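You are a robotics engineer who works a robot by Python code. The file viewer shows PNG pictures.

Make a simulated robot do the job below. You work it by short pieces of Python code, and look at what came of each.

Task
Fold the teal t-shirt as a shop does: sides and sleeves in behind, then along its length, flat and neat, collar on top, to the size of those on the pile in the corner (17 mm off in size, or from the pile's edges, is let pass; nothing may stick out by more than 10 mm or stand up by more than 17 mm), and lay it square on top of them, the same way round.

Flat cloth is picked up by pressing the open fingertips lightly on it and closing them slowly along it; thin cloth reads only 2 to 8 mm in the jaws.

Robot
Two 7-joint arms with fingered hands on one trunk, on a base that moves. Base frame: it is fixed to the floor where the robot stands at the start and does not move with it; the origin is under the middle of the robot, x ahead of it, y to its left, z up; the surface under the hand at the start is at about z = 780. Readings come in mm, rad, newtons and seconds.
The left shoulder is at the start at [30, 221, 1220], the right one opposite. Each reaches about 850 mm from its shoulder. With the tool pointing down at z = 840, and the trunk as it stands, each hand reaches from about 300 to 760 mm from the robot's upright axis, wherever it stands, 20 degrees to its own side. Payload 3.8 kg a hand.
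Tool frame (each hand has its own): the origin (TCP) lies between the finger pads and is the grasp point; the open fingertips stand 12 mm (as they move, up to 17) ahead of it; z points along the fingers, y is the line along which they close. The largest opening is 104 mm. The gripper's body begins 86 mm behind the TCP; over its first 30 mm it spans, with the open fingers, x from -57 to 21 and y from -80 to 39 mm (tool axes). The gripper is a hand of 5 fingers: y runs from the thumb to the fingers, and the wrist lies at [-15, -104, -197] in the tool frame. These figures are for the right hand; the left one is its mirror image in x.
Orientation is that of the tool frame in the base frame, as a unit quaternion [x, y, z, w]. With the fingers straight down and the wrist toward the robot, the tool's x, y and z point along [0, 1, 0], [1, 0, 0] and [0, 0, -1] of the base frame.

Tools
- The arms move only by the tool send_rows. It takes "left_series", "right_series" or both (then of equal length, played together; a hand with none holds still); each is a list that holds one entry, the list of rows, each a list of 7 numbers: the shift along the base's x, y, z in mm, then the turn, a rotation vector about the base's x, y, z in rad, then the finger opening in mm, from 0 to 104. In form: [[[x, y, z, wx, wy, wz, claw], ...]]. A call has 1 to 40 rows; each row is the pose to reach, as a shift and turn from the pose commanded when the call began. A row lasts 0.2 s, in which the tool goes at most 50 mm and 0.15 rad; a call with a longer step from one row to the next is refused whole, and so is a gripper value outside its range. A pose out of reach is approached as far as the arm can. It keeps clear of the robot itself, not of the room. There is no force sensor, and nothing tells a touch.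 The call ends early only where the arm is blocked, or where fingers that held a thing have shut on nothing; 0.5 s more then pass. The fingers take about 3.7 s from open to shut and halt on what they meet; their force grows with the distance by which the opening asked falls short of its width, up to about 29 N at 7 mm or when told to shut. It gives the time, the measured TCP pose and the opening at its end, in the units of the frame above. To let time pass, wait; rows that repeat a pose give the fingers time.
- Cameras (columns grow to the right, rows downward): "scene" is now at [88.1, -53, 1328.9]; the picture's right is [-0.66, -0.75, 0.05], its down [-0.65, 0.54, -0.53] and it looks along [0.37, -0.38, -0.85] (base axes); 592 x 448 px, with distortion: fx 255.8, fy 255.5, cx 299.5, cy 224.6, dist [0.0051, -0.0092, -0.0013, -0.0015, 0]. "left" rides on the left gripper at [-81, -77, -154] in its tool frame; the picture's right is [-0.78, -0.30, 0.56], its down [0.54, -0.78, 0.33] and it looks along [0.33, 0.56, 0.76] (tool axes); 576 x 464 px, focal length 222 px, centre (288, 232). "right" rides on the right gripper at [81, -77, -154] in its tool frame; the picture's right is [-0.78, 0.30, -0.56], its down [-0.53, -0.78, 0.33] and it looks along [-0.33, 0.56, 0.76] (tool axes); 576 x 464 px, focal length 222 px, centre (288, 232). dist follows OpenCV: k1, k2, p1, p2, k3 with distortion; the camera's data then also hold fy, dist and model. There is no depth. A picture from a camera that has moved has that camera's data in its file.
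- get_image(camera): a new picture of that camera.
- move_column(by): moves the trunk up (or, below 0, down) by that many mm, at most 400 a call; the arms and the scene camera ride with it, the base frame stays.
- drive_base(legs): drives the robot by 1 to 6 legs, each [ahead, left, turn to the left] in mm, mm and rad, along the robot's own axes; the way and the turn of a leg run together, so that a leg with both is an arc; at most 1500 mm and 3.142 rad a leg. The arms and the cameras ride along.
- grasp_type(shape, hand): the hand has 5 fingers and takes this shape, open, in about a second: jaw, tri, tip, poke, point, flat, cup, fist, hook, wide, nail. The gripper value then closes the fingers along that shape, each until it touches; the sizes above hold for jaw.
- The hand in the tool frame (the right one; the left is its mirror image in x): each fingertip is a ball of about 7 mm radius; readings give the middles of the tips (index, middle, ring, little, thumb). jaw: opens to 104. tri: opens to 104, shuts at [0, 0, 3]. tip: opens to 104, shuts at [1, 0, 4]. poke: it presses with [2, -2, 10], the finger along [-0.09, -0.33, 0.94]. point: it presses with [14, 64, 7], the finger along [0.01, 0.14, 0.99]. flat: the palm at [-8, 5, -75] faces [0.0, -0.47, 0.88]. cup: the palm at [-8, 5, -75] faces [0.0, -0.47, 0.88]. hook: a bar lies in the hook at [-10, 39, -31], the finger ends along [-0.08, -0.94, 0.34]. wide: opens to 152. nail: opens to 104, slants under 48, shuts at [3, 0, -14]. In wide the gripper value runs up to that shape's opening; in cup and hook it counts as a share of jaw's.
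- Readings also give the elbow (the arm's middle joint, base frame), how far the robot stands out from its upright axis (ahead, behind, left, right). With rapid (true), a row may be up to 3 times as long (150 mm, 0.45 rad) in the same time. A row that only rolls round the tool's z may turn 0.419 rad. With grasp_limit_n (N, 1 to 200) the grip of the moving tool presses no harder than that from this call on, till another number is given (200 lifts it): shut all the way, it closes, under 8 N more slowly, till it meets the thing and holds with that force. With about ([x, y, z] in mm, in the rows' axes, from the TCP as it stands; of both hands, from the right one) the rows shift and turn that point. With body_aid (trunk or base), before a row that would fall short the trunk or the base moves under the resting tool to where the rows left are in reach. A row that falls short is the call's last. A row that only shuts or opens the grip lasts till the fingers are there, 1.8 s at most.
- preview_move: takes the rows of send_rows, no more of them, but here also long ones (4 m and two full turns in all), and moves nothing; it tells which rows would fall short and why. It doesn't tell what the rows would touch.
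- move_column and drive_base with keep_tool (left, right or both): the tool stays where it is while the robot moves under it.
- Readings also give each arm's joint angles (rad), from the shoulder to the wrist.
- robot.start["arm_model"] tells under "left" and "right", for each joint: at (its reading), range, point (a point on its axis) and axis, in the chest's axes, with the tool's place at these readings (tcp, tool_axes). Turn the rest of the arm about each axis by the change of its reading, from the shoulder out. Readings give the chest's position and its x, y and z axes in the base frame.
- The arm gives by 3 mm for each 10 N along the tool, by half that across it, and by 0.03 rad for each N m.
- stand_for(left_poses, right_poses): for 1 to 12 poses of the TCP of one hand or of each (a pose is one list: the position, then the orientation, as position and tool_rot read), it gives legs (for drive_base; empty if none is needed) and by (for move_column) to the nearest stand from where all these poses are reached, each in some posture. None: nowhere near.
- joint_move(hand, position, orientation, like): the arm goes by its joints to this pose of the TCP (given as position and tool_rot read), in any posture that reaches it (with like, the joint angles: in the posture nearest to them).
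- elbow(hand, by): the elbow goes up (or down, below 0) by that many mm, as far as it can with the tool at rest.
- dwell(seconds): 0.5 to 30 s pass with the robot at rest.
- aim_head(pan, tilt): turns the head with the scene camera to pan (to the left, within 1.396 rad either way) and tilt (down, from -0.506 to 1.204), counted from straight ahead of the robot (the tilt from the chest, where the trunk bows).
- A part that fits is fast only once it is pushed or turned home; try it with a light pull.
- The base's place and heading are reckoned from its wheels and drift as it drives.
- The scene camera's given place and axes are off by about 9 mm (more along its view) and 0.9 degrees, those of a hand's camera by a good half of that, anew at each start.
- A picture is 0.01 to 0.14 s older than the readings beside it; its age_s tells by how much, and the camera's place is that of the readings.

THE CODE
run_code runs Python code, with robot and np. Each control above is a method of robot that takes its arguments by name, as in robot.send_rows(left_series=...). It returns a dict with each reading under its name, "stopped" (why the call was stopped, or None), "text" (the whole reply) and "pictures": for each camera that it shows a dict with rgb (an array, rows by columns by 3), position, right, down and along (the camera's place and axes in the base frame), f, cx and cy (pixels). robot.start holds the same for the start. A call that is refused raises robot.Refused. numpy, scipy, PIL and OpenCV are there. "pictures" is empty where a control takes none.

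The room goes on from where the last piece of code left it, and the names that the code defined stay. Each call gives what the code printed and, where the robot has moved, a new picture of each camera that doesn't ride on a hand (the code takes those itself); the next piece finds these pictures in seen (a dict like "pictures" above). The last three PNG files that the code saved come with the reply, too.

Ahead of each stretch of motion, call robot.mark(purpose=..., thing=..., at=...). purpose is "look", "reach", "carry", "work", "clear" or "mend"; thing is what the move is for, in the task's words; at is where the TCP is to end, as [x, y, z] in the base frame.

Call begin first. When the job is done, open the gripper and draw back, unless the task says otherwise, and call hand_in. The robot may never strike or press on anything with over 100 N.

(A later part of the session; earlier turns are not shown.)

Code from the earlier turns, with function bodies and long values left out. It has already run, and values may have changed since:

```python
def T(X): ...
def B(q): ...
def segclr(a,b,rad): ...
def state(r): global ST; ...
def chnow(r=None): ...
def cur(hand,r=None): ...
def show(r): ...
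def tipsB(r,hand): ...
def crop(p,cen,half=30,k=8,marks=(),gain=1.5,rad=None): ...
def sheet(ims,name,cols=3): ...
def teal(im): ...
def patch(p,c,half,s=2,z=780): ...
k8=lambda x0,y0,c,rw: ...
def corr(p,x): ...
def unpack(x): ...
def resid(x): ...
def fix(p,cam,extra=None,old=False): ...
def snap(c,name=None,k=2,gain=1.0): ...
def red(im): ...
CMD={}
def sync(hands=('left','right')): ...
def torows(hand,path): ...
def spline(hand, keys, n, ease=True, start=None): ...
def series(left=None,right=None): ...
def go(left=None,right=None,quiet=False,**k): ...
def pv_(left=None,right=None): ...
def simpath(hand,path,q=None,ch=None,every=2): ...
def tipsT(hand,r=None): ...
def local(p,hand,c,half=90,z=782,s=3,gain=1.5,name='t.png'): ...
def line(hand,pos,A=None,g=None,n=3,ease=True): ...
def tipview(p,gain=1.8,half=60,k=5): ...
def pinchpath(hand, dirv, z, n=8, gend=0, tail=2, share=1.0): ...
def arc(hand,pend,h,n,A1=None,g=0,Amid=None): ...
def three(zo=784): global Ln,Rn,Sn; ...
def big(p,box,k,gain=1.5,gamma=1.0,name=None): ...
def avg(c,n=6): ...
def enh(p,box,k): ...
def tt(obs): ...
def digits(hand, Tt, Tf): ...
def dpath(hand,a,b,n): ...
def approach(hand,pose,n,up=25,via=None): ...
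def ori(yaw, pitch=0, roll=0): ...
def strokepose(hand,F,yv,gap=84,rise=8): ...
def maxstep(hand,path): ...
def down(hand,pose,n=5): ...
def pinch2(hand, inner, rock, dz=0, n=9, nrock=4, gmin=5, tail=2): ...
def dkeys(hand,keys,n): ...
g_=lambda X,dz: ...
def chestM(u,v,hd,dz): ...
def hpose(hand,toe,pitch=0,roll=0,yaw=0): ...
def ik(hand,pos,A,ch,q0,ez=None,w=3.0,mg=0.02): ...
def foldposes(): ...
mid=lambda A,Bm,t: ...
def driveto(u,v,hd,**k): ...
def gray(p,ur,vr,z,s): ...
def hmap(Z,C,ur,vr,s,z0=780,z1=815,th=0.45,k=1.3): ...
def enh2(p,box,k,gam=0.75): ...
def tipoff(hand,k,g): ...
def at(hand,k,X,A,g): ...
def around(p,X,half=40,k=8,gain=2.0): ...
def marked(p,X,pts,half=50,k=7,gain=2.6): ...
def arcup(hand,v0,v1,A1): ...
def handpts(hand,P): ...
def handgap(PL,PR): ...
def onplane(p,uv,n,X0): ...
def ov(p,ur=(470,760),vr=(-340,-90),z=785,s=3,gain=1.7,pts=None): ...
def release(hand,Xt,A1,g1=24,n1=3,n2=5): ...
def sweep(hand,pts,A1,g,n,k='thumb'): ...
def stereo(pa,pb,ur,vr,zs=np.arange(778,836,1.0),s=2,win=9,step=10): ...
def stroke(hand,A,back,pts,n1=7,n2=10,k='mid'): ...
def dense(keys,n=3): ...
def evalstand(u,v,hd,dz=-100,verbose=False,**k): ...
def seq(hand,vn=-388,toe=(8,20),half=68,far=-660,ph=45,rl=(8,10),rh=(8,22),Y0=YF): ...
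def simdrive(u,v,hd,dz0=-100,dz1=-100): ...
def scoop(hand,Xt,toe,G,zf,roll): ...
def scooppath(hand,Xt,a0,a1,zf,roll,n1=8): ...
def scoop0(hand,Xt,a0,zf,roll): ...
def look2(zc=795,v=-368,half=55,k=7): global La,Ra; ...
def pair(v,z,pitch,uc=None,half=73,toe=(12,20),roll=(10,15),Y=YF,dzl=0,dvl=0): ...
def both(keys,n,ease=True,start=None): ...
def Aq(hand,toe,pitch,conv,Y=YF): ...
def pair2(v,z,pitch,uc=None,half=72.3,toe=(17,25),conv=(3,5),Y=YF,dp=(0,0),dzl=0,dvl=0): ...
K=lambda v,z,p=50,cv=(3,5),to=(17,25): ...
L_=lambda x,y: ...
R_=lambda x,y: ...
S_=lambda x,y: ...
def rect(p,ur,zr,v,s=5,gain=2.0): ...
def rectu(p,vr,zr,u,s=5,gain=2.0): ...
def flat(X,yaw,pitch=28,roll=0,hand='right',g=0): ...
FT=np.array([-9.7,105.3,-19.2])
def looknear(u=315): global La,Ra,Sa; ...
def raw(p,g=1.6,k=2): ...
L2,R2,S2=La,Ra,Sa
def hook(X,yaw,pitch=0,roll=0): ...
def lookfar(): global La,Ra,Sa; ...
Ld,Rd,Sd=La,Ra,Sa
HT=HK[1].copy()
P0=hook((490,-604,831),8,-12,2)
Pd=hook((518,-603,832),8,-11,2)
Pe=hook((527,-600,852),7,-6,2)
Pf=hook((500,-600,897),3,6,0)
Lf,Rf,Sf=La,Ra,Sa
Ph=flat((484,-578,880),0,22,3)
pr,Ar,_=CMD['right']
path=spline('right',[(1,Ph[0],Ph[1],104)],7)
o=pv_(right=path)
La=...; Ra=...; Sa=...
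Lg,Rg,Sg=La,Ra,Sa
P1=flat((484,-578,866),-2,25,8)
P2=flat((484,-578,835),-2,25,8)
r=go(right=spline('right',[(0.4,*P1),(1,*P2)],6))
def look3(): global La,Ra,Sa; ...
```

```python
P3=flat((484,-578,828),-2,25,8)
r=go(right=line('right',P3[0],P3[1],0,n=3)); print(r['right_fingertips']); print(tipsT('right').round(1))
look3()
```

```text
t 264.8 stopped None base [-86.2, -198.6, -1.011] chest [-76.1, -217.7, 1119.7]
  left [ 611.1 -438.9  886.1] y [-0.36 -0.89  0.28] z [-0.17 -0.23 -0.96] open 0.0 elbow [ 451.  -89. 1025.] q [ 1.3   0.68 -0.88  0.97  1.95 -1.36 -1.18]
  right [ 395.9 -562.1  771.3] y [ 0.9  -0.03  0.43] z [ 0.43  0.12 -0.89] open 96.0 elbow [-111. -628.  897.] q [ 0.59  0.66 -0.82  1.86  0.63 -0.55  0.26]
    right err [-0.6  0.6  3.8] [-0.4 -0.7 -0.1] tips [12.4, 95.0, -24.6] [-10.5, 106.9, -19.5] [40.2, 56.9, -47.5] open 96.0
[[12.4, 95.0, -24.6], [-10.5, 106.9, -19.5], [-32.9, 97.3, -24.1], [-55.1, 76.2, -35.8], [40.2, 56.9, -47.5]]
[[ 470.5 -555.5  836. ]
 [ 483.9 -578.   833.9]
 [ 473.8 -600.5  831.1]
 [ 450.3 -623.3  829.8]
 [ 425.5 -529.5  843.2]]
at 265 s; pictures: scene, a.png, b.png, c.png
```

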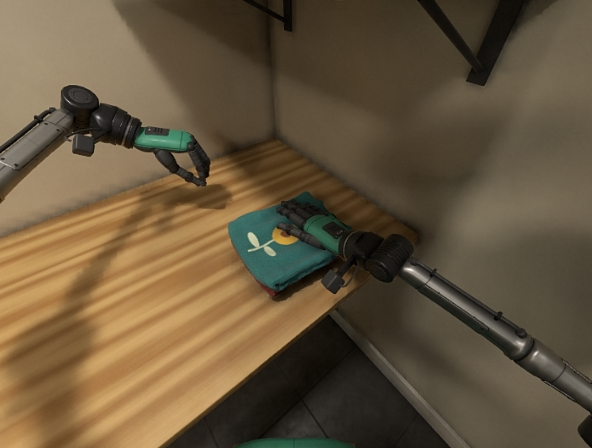

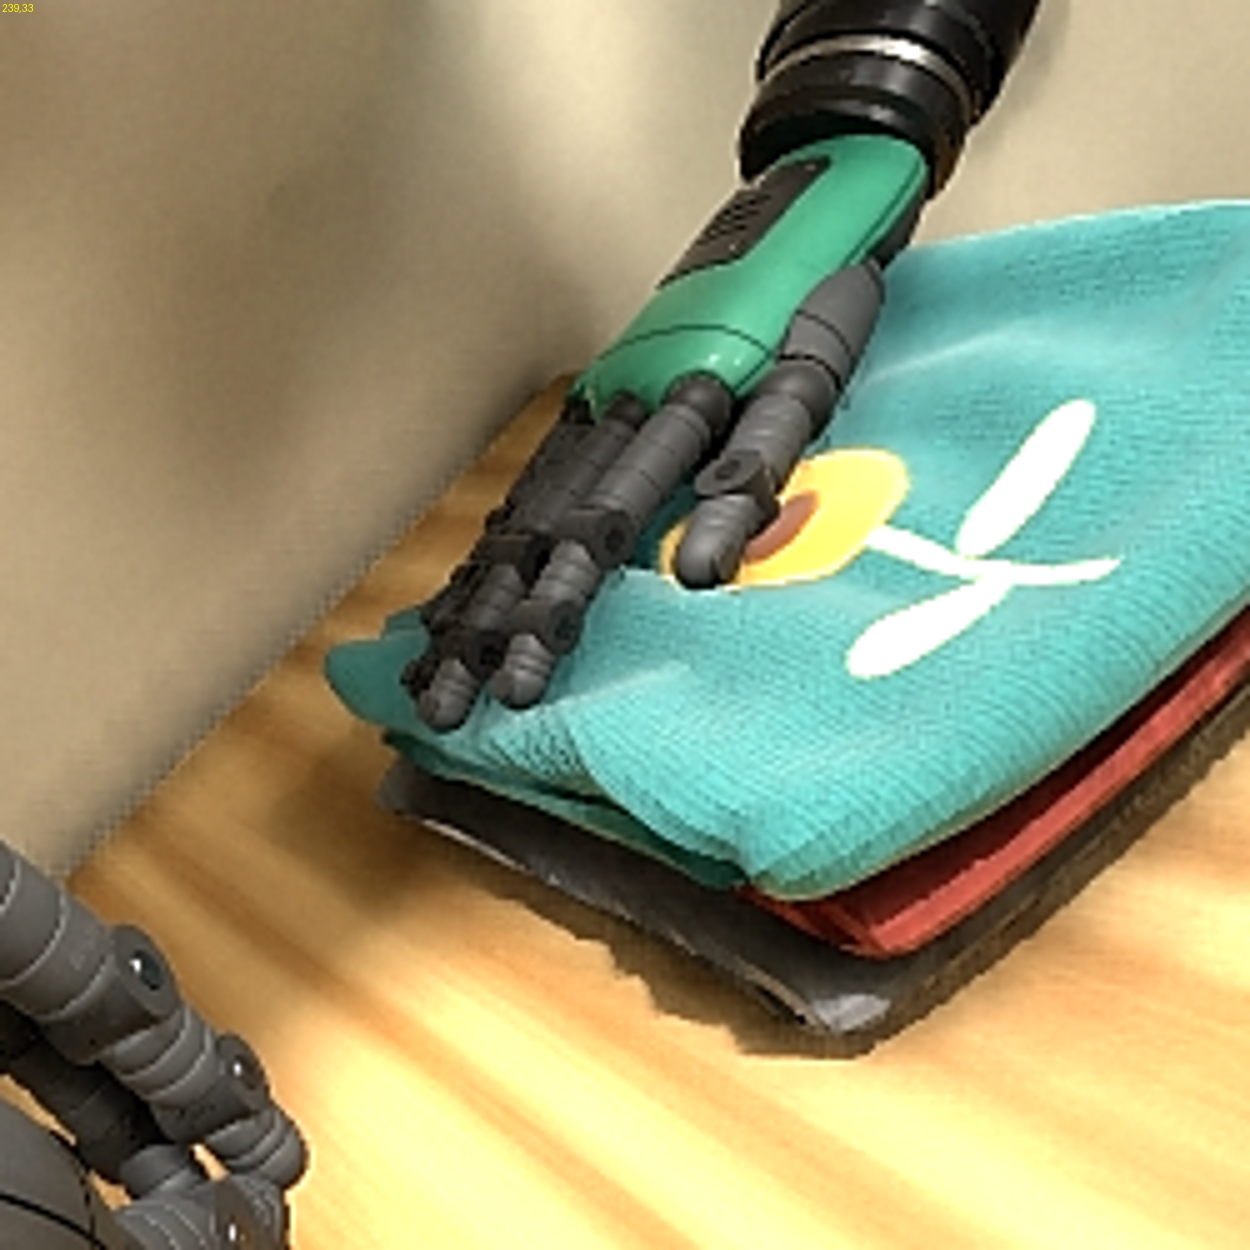

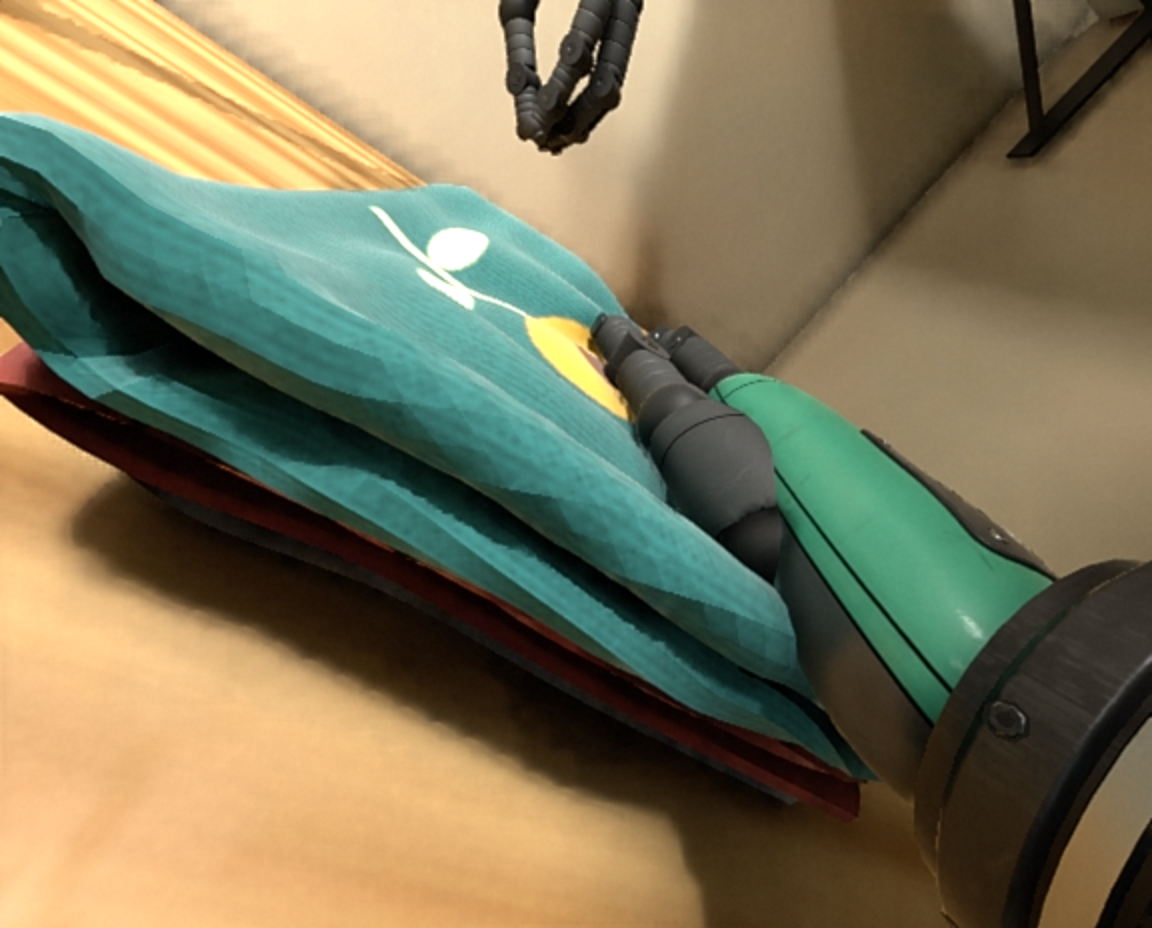

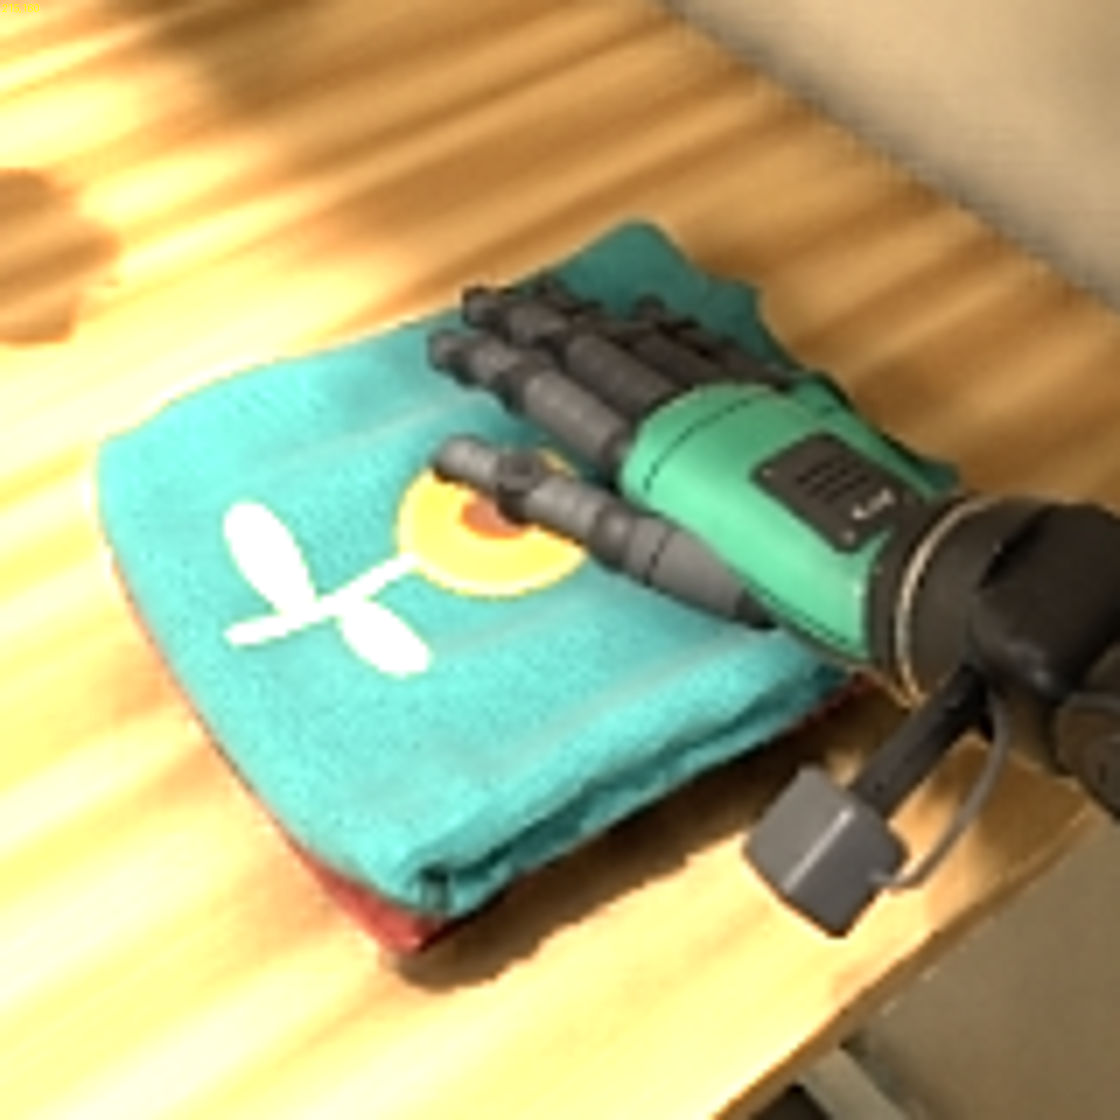

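```python
P4=flat((484,-578,866),-2,25,8); P5=flat((487,-505,882),-2,23,7)
robot.mark(purpose='work',thing='teal t-shirt (press it flat)',at=B(P5[0]).tolist())
path=spline('right',[(0.4,*P4),(0.58,*flat((485,-566,880),-2,24,8)),(1,*P5)],8); print(maxstep('right',path),min(handgap(CMD['left'],b) for b in path))
r=go(right=path)
Ra=avg('right',8); La=avg('left',8); Sa=avg('scene',10)
sheet([around(Lg,(460,-560,835),70,6,2.4),around(La,(460,-560,835),70,6,2.4)],'a.png',2); raw(Ra,2.0).save('b.png')
sheet([ov(Lg,z=830,ur=(280,540),vr=(-680,-400),s=3,gain=2.4),ov(La,z=830,ur=(280,540),vr=(-680,-400),s=3,gain=2.4)],'c.png',2)
```

```text
(np.float64(19.4), 0.011) 194.04984752693855
t 267.0 stopped None base [-86.2, -198.6, -1.011] chest [-75.8, -218.0, 1120.5]
  left [ 611.5 -439.1  885.9] y [-0.36 -0.89  0.28] z [-0.17 -0.23 -0.96] open 0.0 elbow [ 451.  -89. 1026.] q [ 1.3   0.68 -0.88  0.97  1.95 -1.36 -1.19]
  right [ 396.7 -489.1  825.3] y [ 0.92 -0.03  0.39] z [ 0.39  0.11 -0.91] open 0.0 elbow [ -83. -610.  884.] q [ 0.61  0.54 -0.83  2.06  0.41 -0.87  0.45]
    right err [-0.8  0.8  0.9] [-0.3  0.1  0.2] tips [12.5, 96.0, -23.5] [-11.5, 105.5, -20.5] [40.2, 56.9, -47.5] open 0.0
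at 267 s; pictures: scene, a.png, b.png, c.png
```

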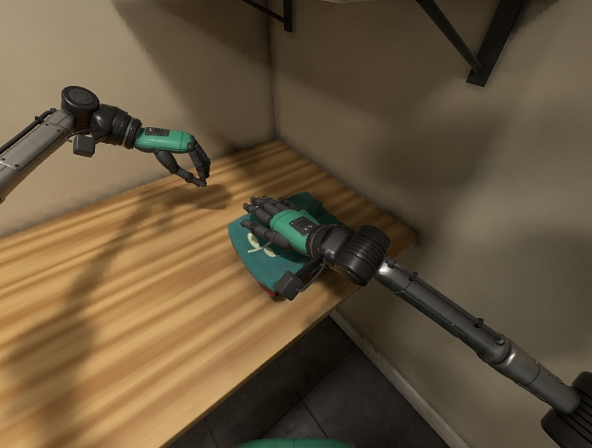

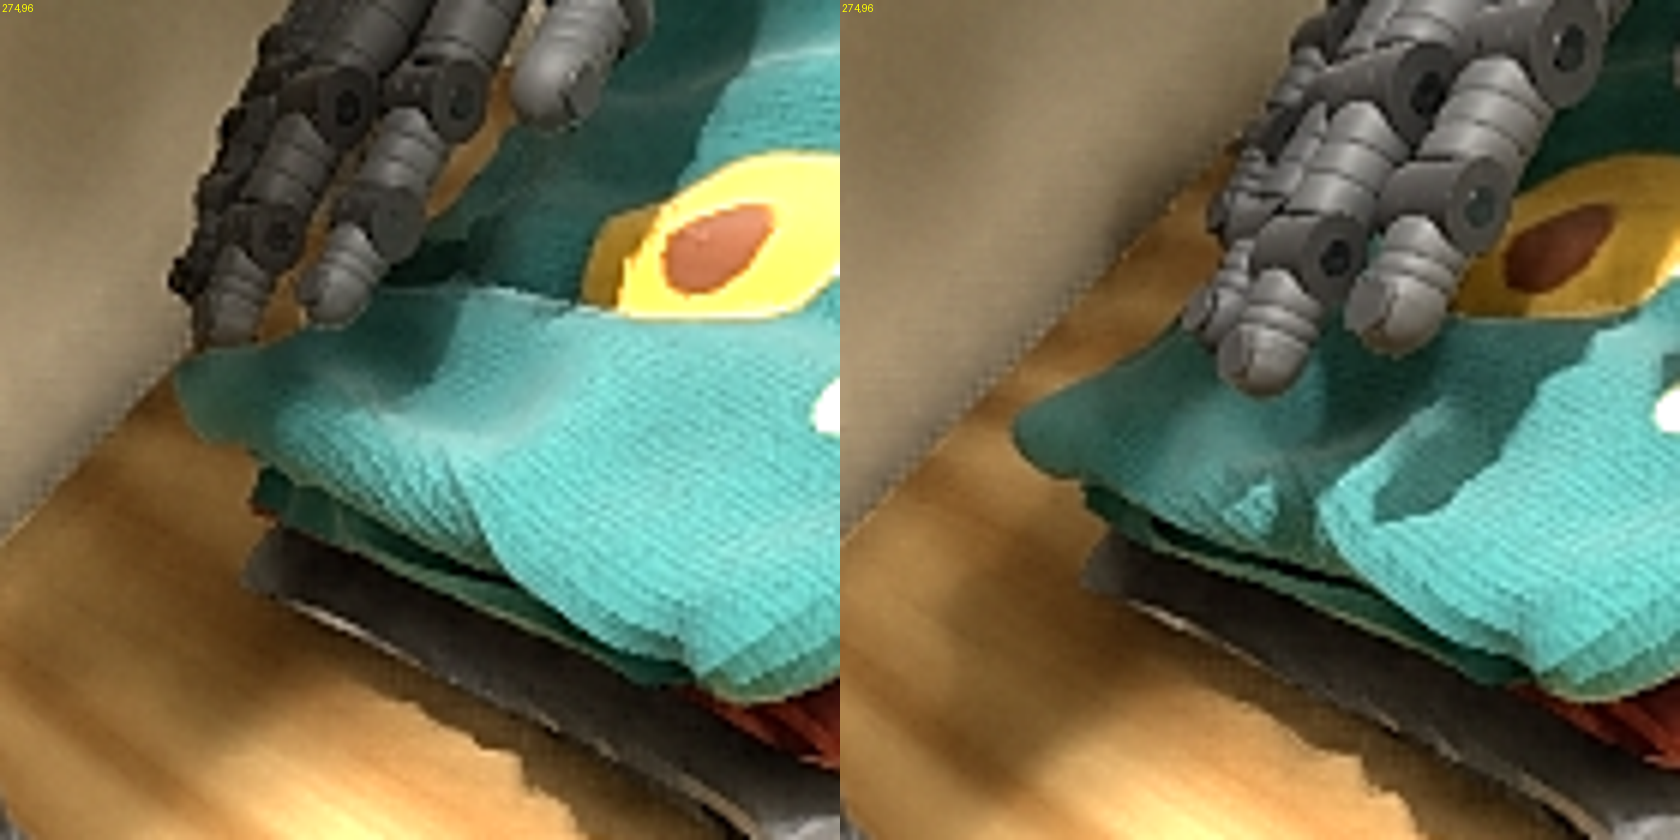

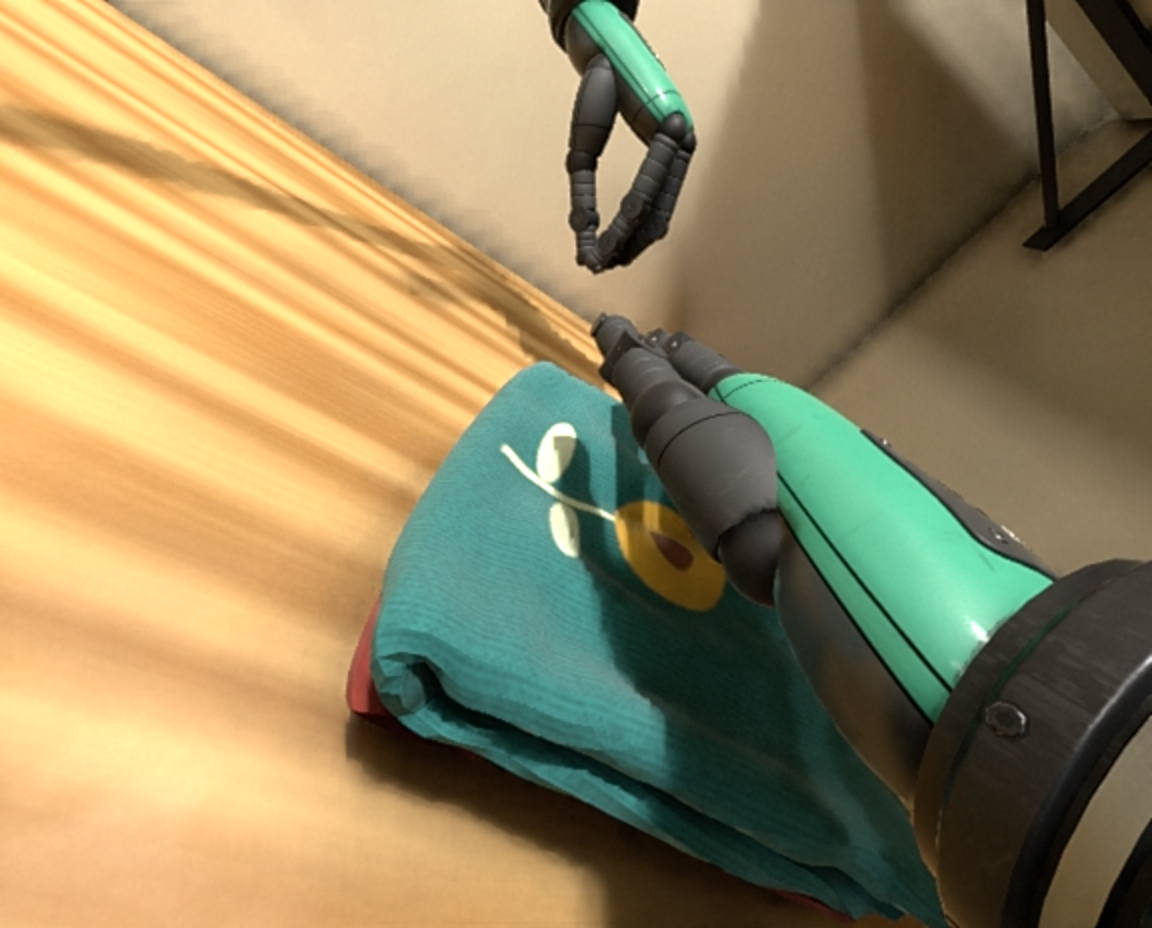

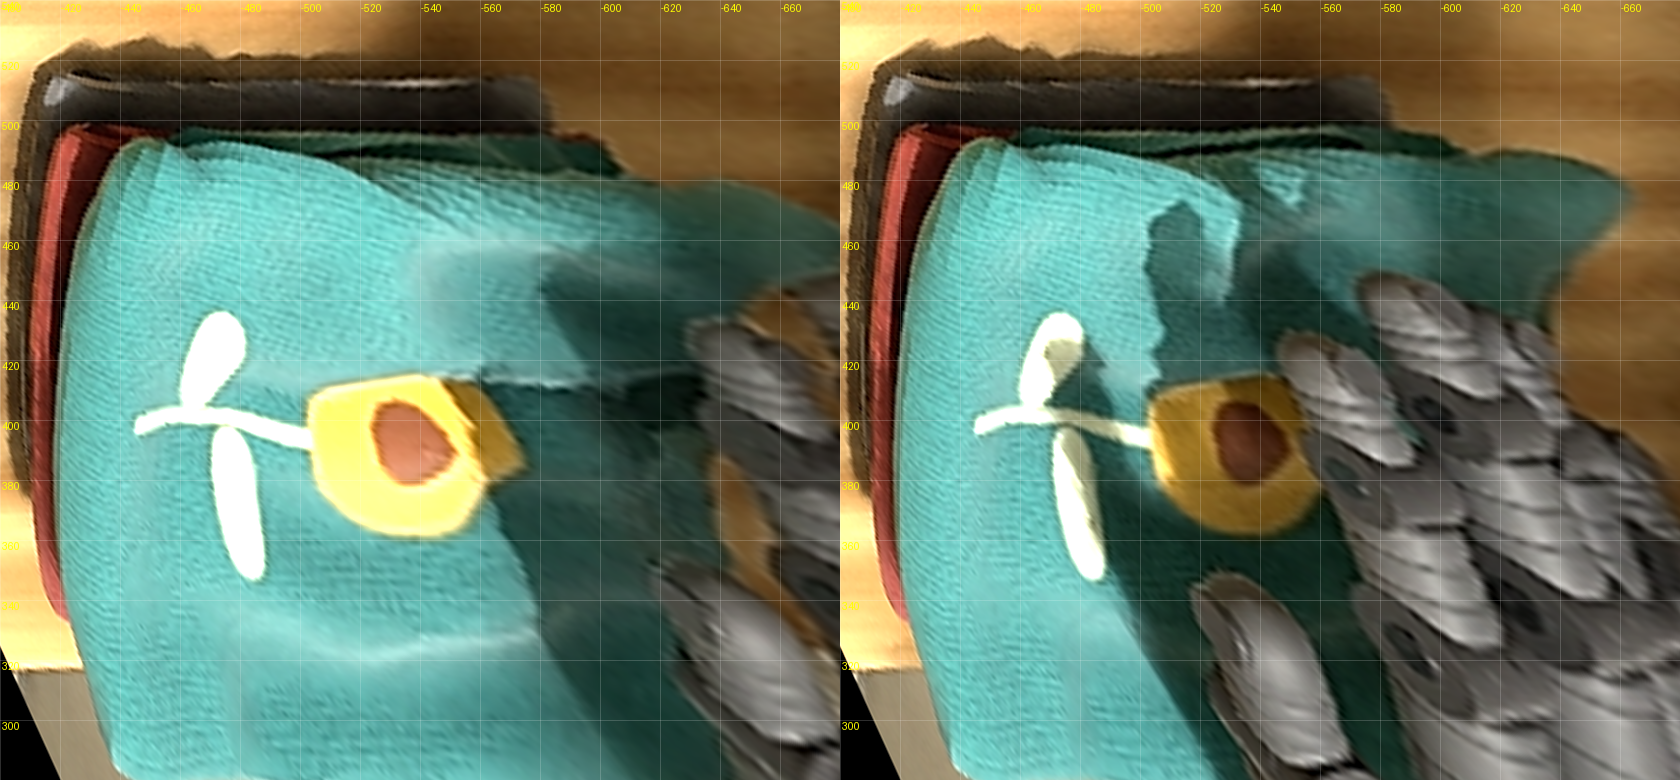

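```python
def press(u,v,zb,yaw=-2,pitch=25,roll=6,du=-2,zh=868,n1=3):
    # from a hover: straight down, short hold, straight up
    f=lambda uu,z:flat((uu,v,z),yaw,pitch,roll)
    return [f(u-du,zh-3),f(u-du*0.7,852),f(u,841),f(u,zb+3),f(u,zb),f(u,zb),f(u,zb+9),f(u,zh-10)]
pa=press(485,-510,828)
pb=press(486,-464,828)
mid_=[flat((486,-503,872),-2,25,6),flat((487,-480,875),-2,25,6)]
path=[flat((487,-508,876),-2,24,6.5)]+pa+mid_+pb+[flat((478,-472,878),-2,25,6),flat((455,-490,888),-2,25,6),flat((425,-510,892),-2,25,6),flat((395,-525,894),-2,25,6),flat((372,-535,894),-2,25,6)]
print(len(path),maxstep('right',path),min(handgap(CMD['left'],b) for b in path)); o=pv_(right=path)
if 'every row is in reach' in o['text']:
    robot.mark(purpose='work',thing='teal t-shirt (press it flat)',at=B(pb[4][0]).tolist())
    r=go(right=path)
    Ra=avg('right',8); La=avg('left',8); Sa=avg('scene',10)
    sheet([around(Lf,(430,-540,835),125,3,2.4),around(La,(430,-540,835),125,3,2.4)],'a.png',2); raw(Ra,2.0).save('b.png')
    sheet([ov(Lf,z=830,ur=(280,540),vr=(-680,-400),s=3,gain=2.4),ov(La,z=830,ur=(280,540),vr=(-680,-400),s=3,gain=2.4)],'c.png',2)
```

```text
24 (np.float64(36.3), 0.02) 188.1988309644752
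every row is in reach
right fingertips at the last pose, as now bent (base frame): [[164.0, -605.0, 897.0], [166.0, -631.0, 895.0], [150.0, -648.0, 894.0], [119.0, -661.0, 894.0], [130.0, -565.0, 904.0]]
t 272.3 stopped None base [-86.2, -198.6, -1.011] chest [-76.0, -218.0, 1120.0]
  left [ 611.2 -438.9  885.7] y [-0.36 -0.89  0.28] z [-0.17 -0.23 -0.96] open 0.0 elbow [ 450.  -88. 1025.] q [ 1.3   0.68 -0.88  0.97  1.95 -1.36 -1.19]
  right [ 284.1 -519.1  834. ] y [ 0.91 -0.03  0.42] z [ 0.42  0.09 -0.9 ] open 96.0 elbow [-209. -639.  938.] q [ 0.3   0.97 -0.64  2.4   0.42 -0.69  0.56]
    right err [-0.6  1.1  0.9] [-0.1 -0.   0. ] tips [11.2, 95.8, -24.3] [-11.5, 105.5, -20.5] [40.2, 56.9, -47.5] open 96.0
at 272 s; pictures: scene, a.png, b.png, c.png
```

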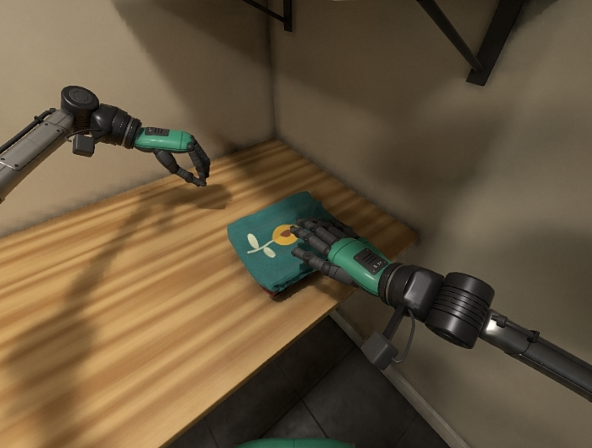

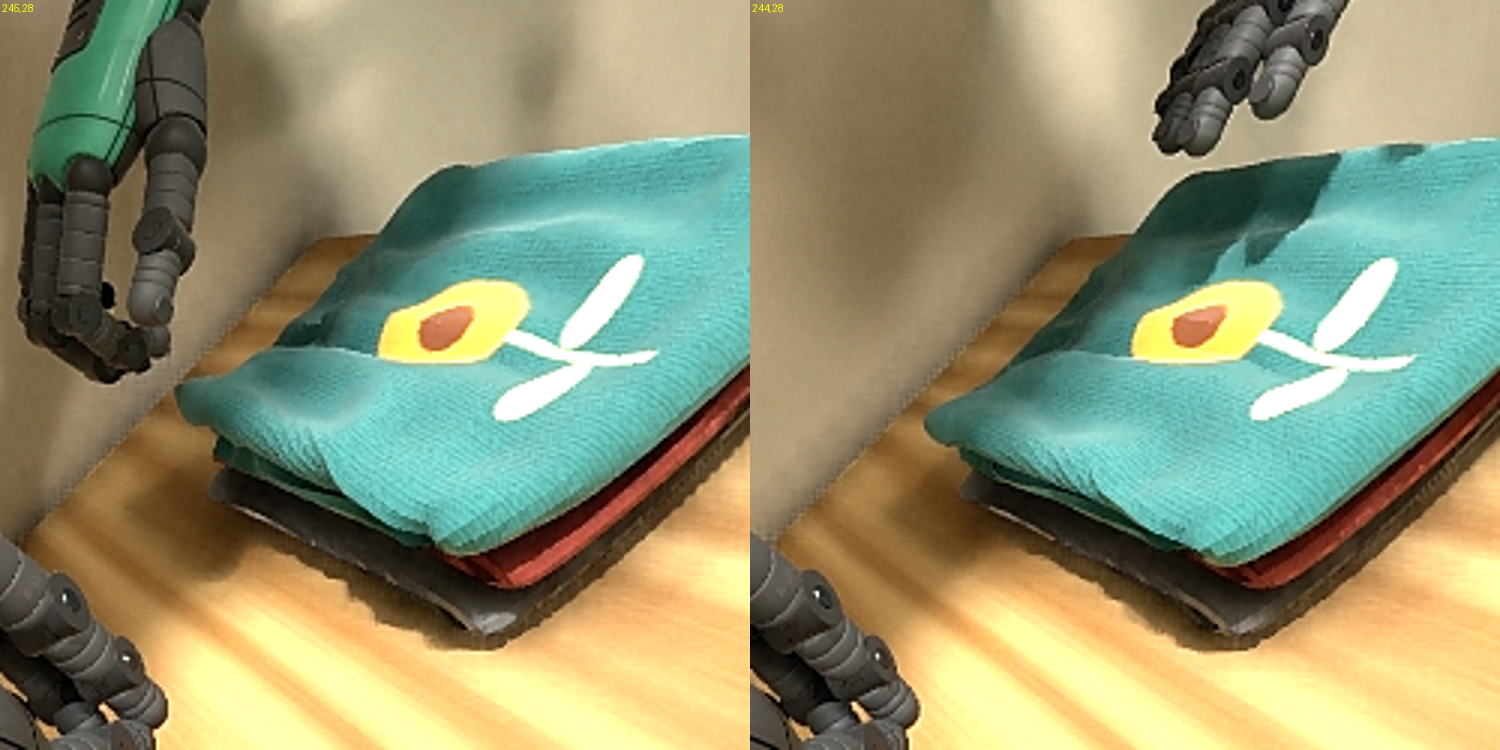

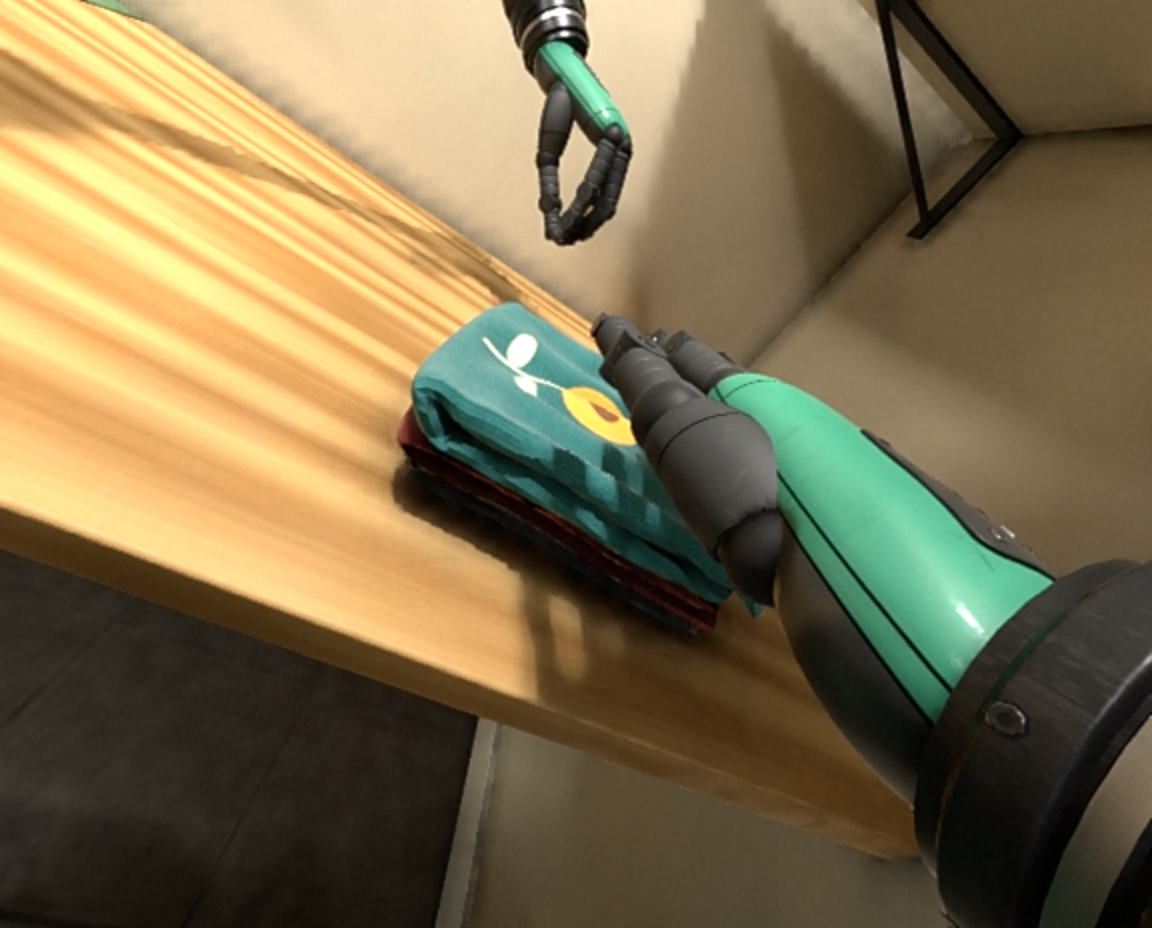

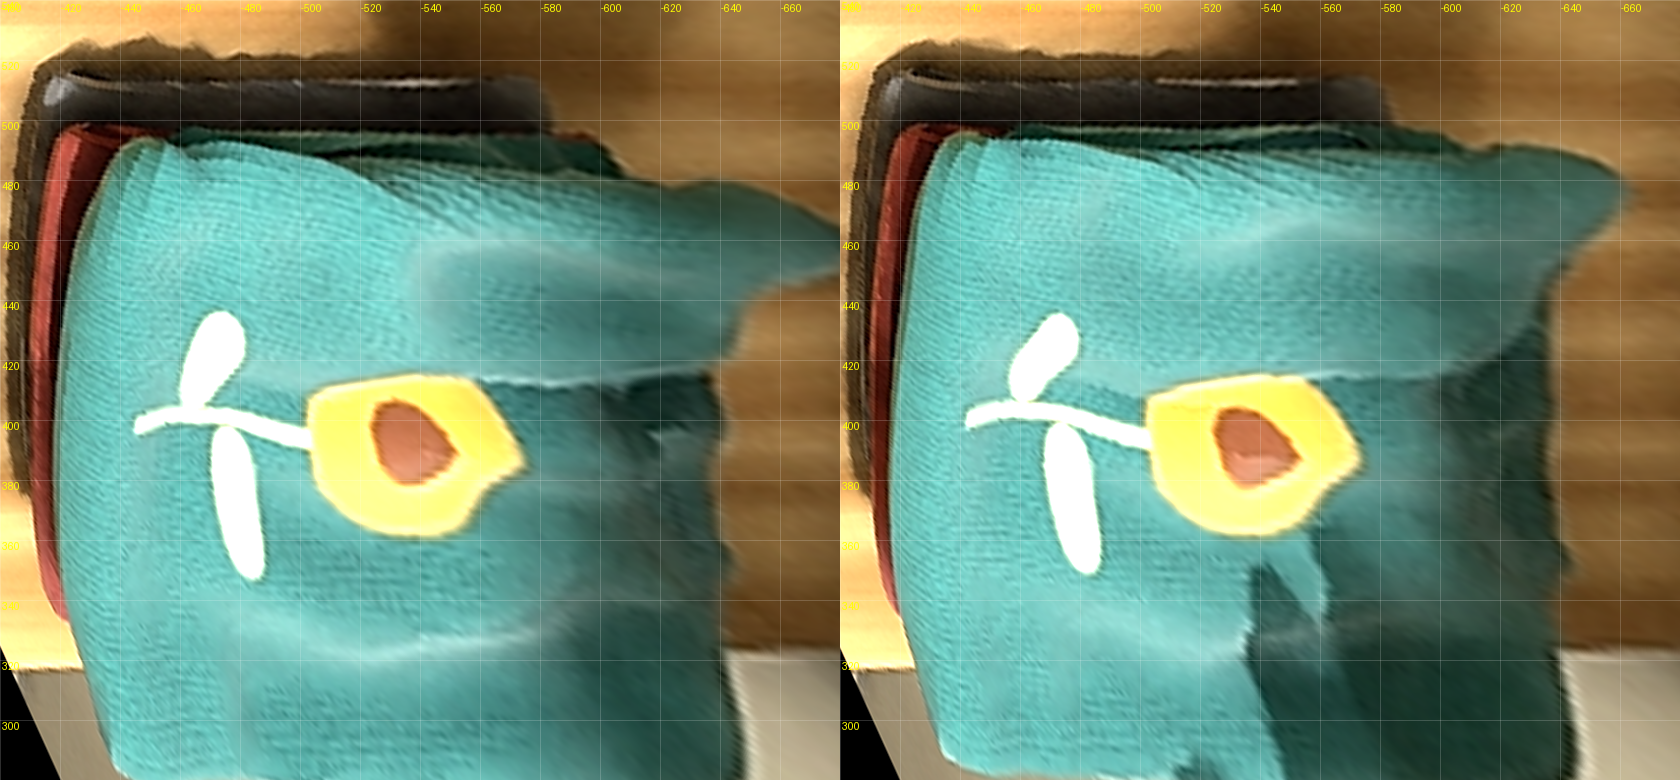

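```python
Lh,Rh,Sh=La,Ra,Sa
print(T(np.array(Rh['position'])),T(np.array(Rg['position'])),T(np.array(Sh['position'])),T(np.array(R2['position'])),T(np.array(Rf['position'])))
sheet([around(Rh,(305,-530,815),105,8,3.0)],'a.png',1)
sheet([ov(Rh,z=z,ur=(270,360),vr=(-670,-400),s=3,gain=3.2) for z in (790,810)]+[ov(Rg,z=z,ur=(270,360),vr=(-670,-400),s=3,gain=3.2) for z in (790,810)]+[ov(Sh,z=z,ur=(270,360),vr=(-670,-400),s=3,gain=3.2) for z in (790,810)]+[ov(Sf,z=z,ur=(270,360),vr=(-670,-400),s=3,gain=3.2) for z in (790,810)],'b.png',2)
sheet([rectu(Rh,(-690,-400),(770,885),305,5,3.0)],'c.png',1)
```

```text
[ 148.54642515 -448.55898336  945.25246609] [ 261.75574765 -492.31093671  939.25124621] [ 115.47262102 -326.83267085 1234.22901774] [ 299.43550743 -532.00551294 1019.58242685] [ 365.37357508 -513.39815322 1026.80141902]
at 272 s; pictures: a.png, b.png, c.png
```

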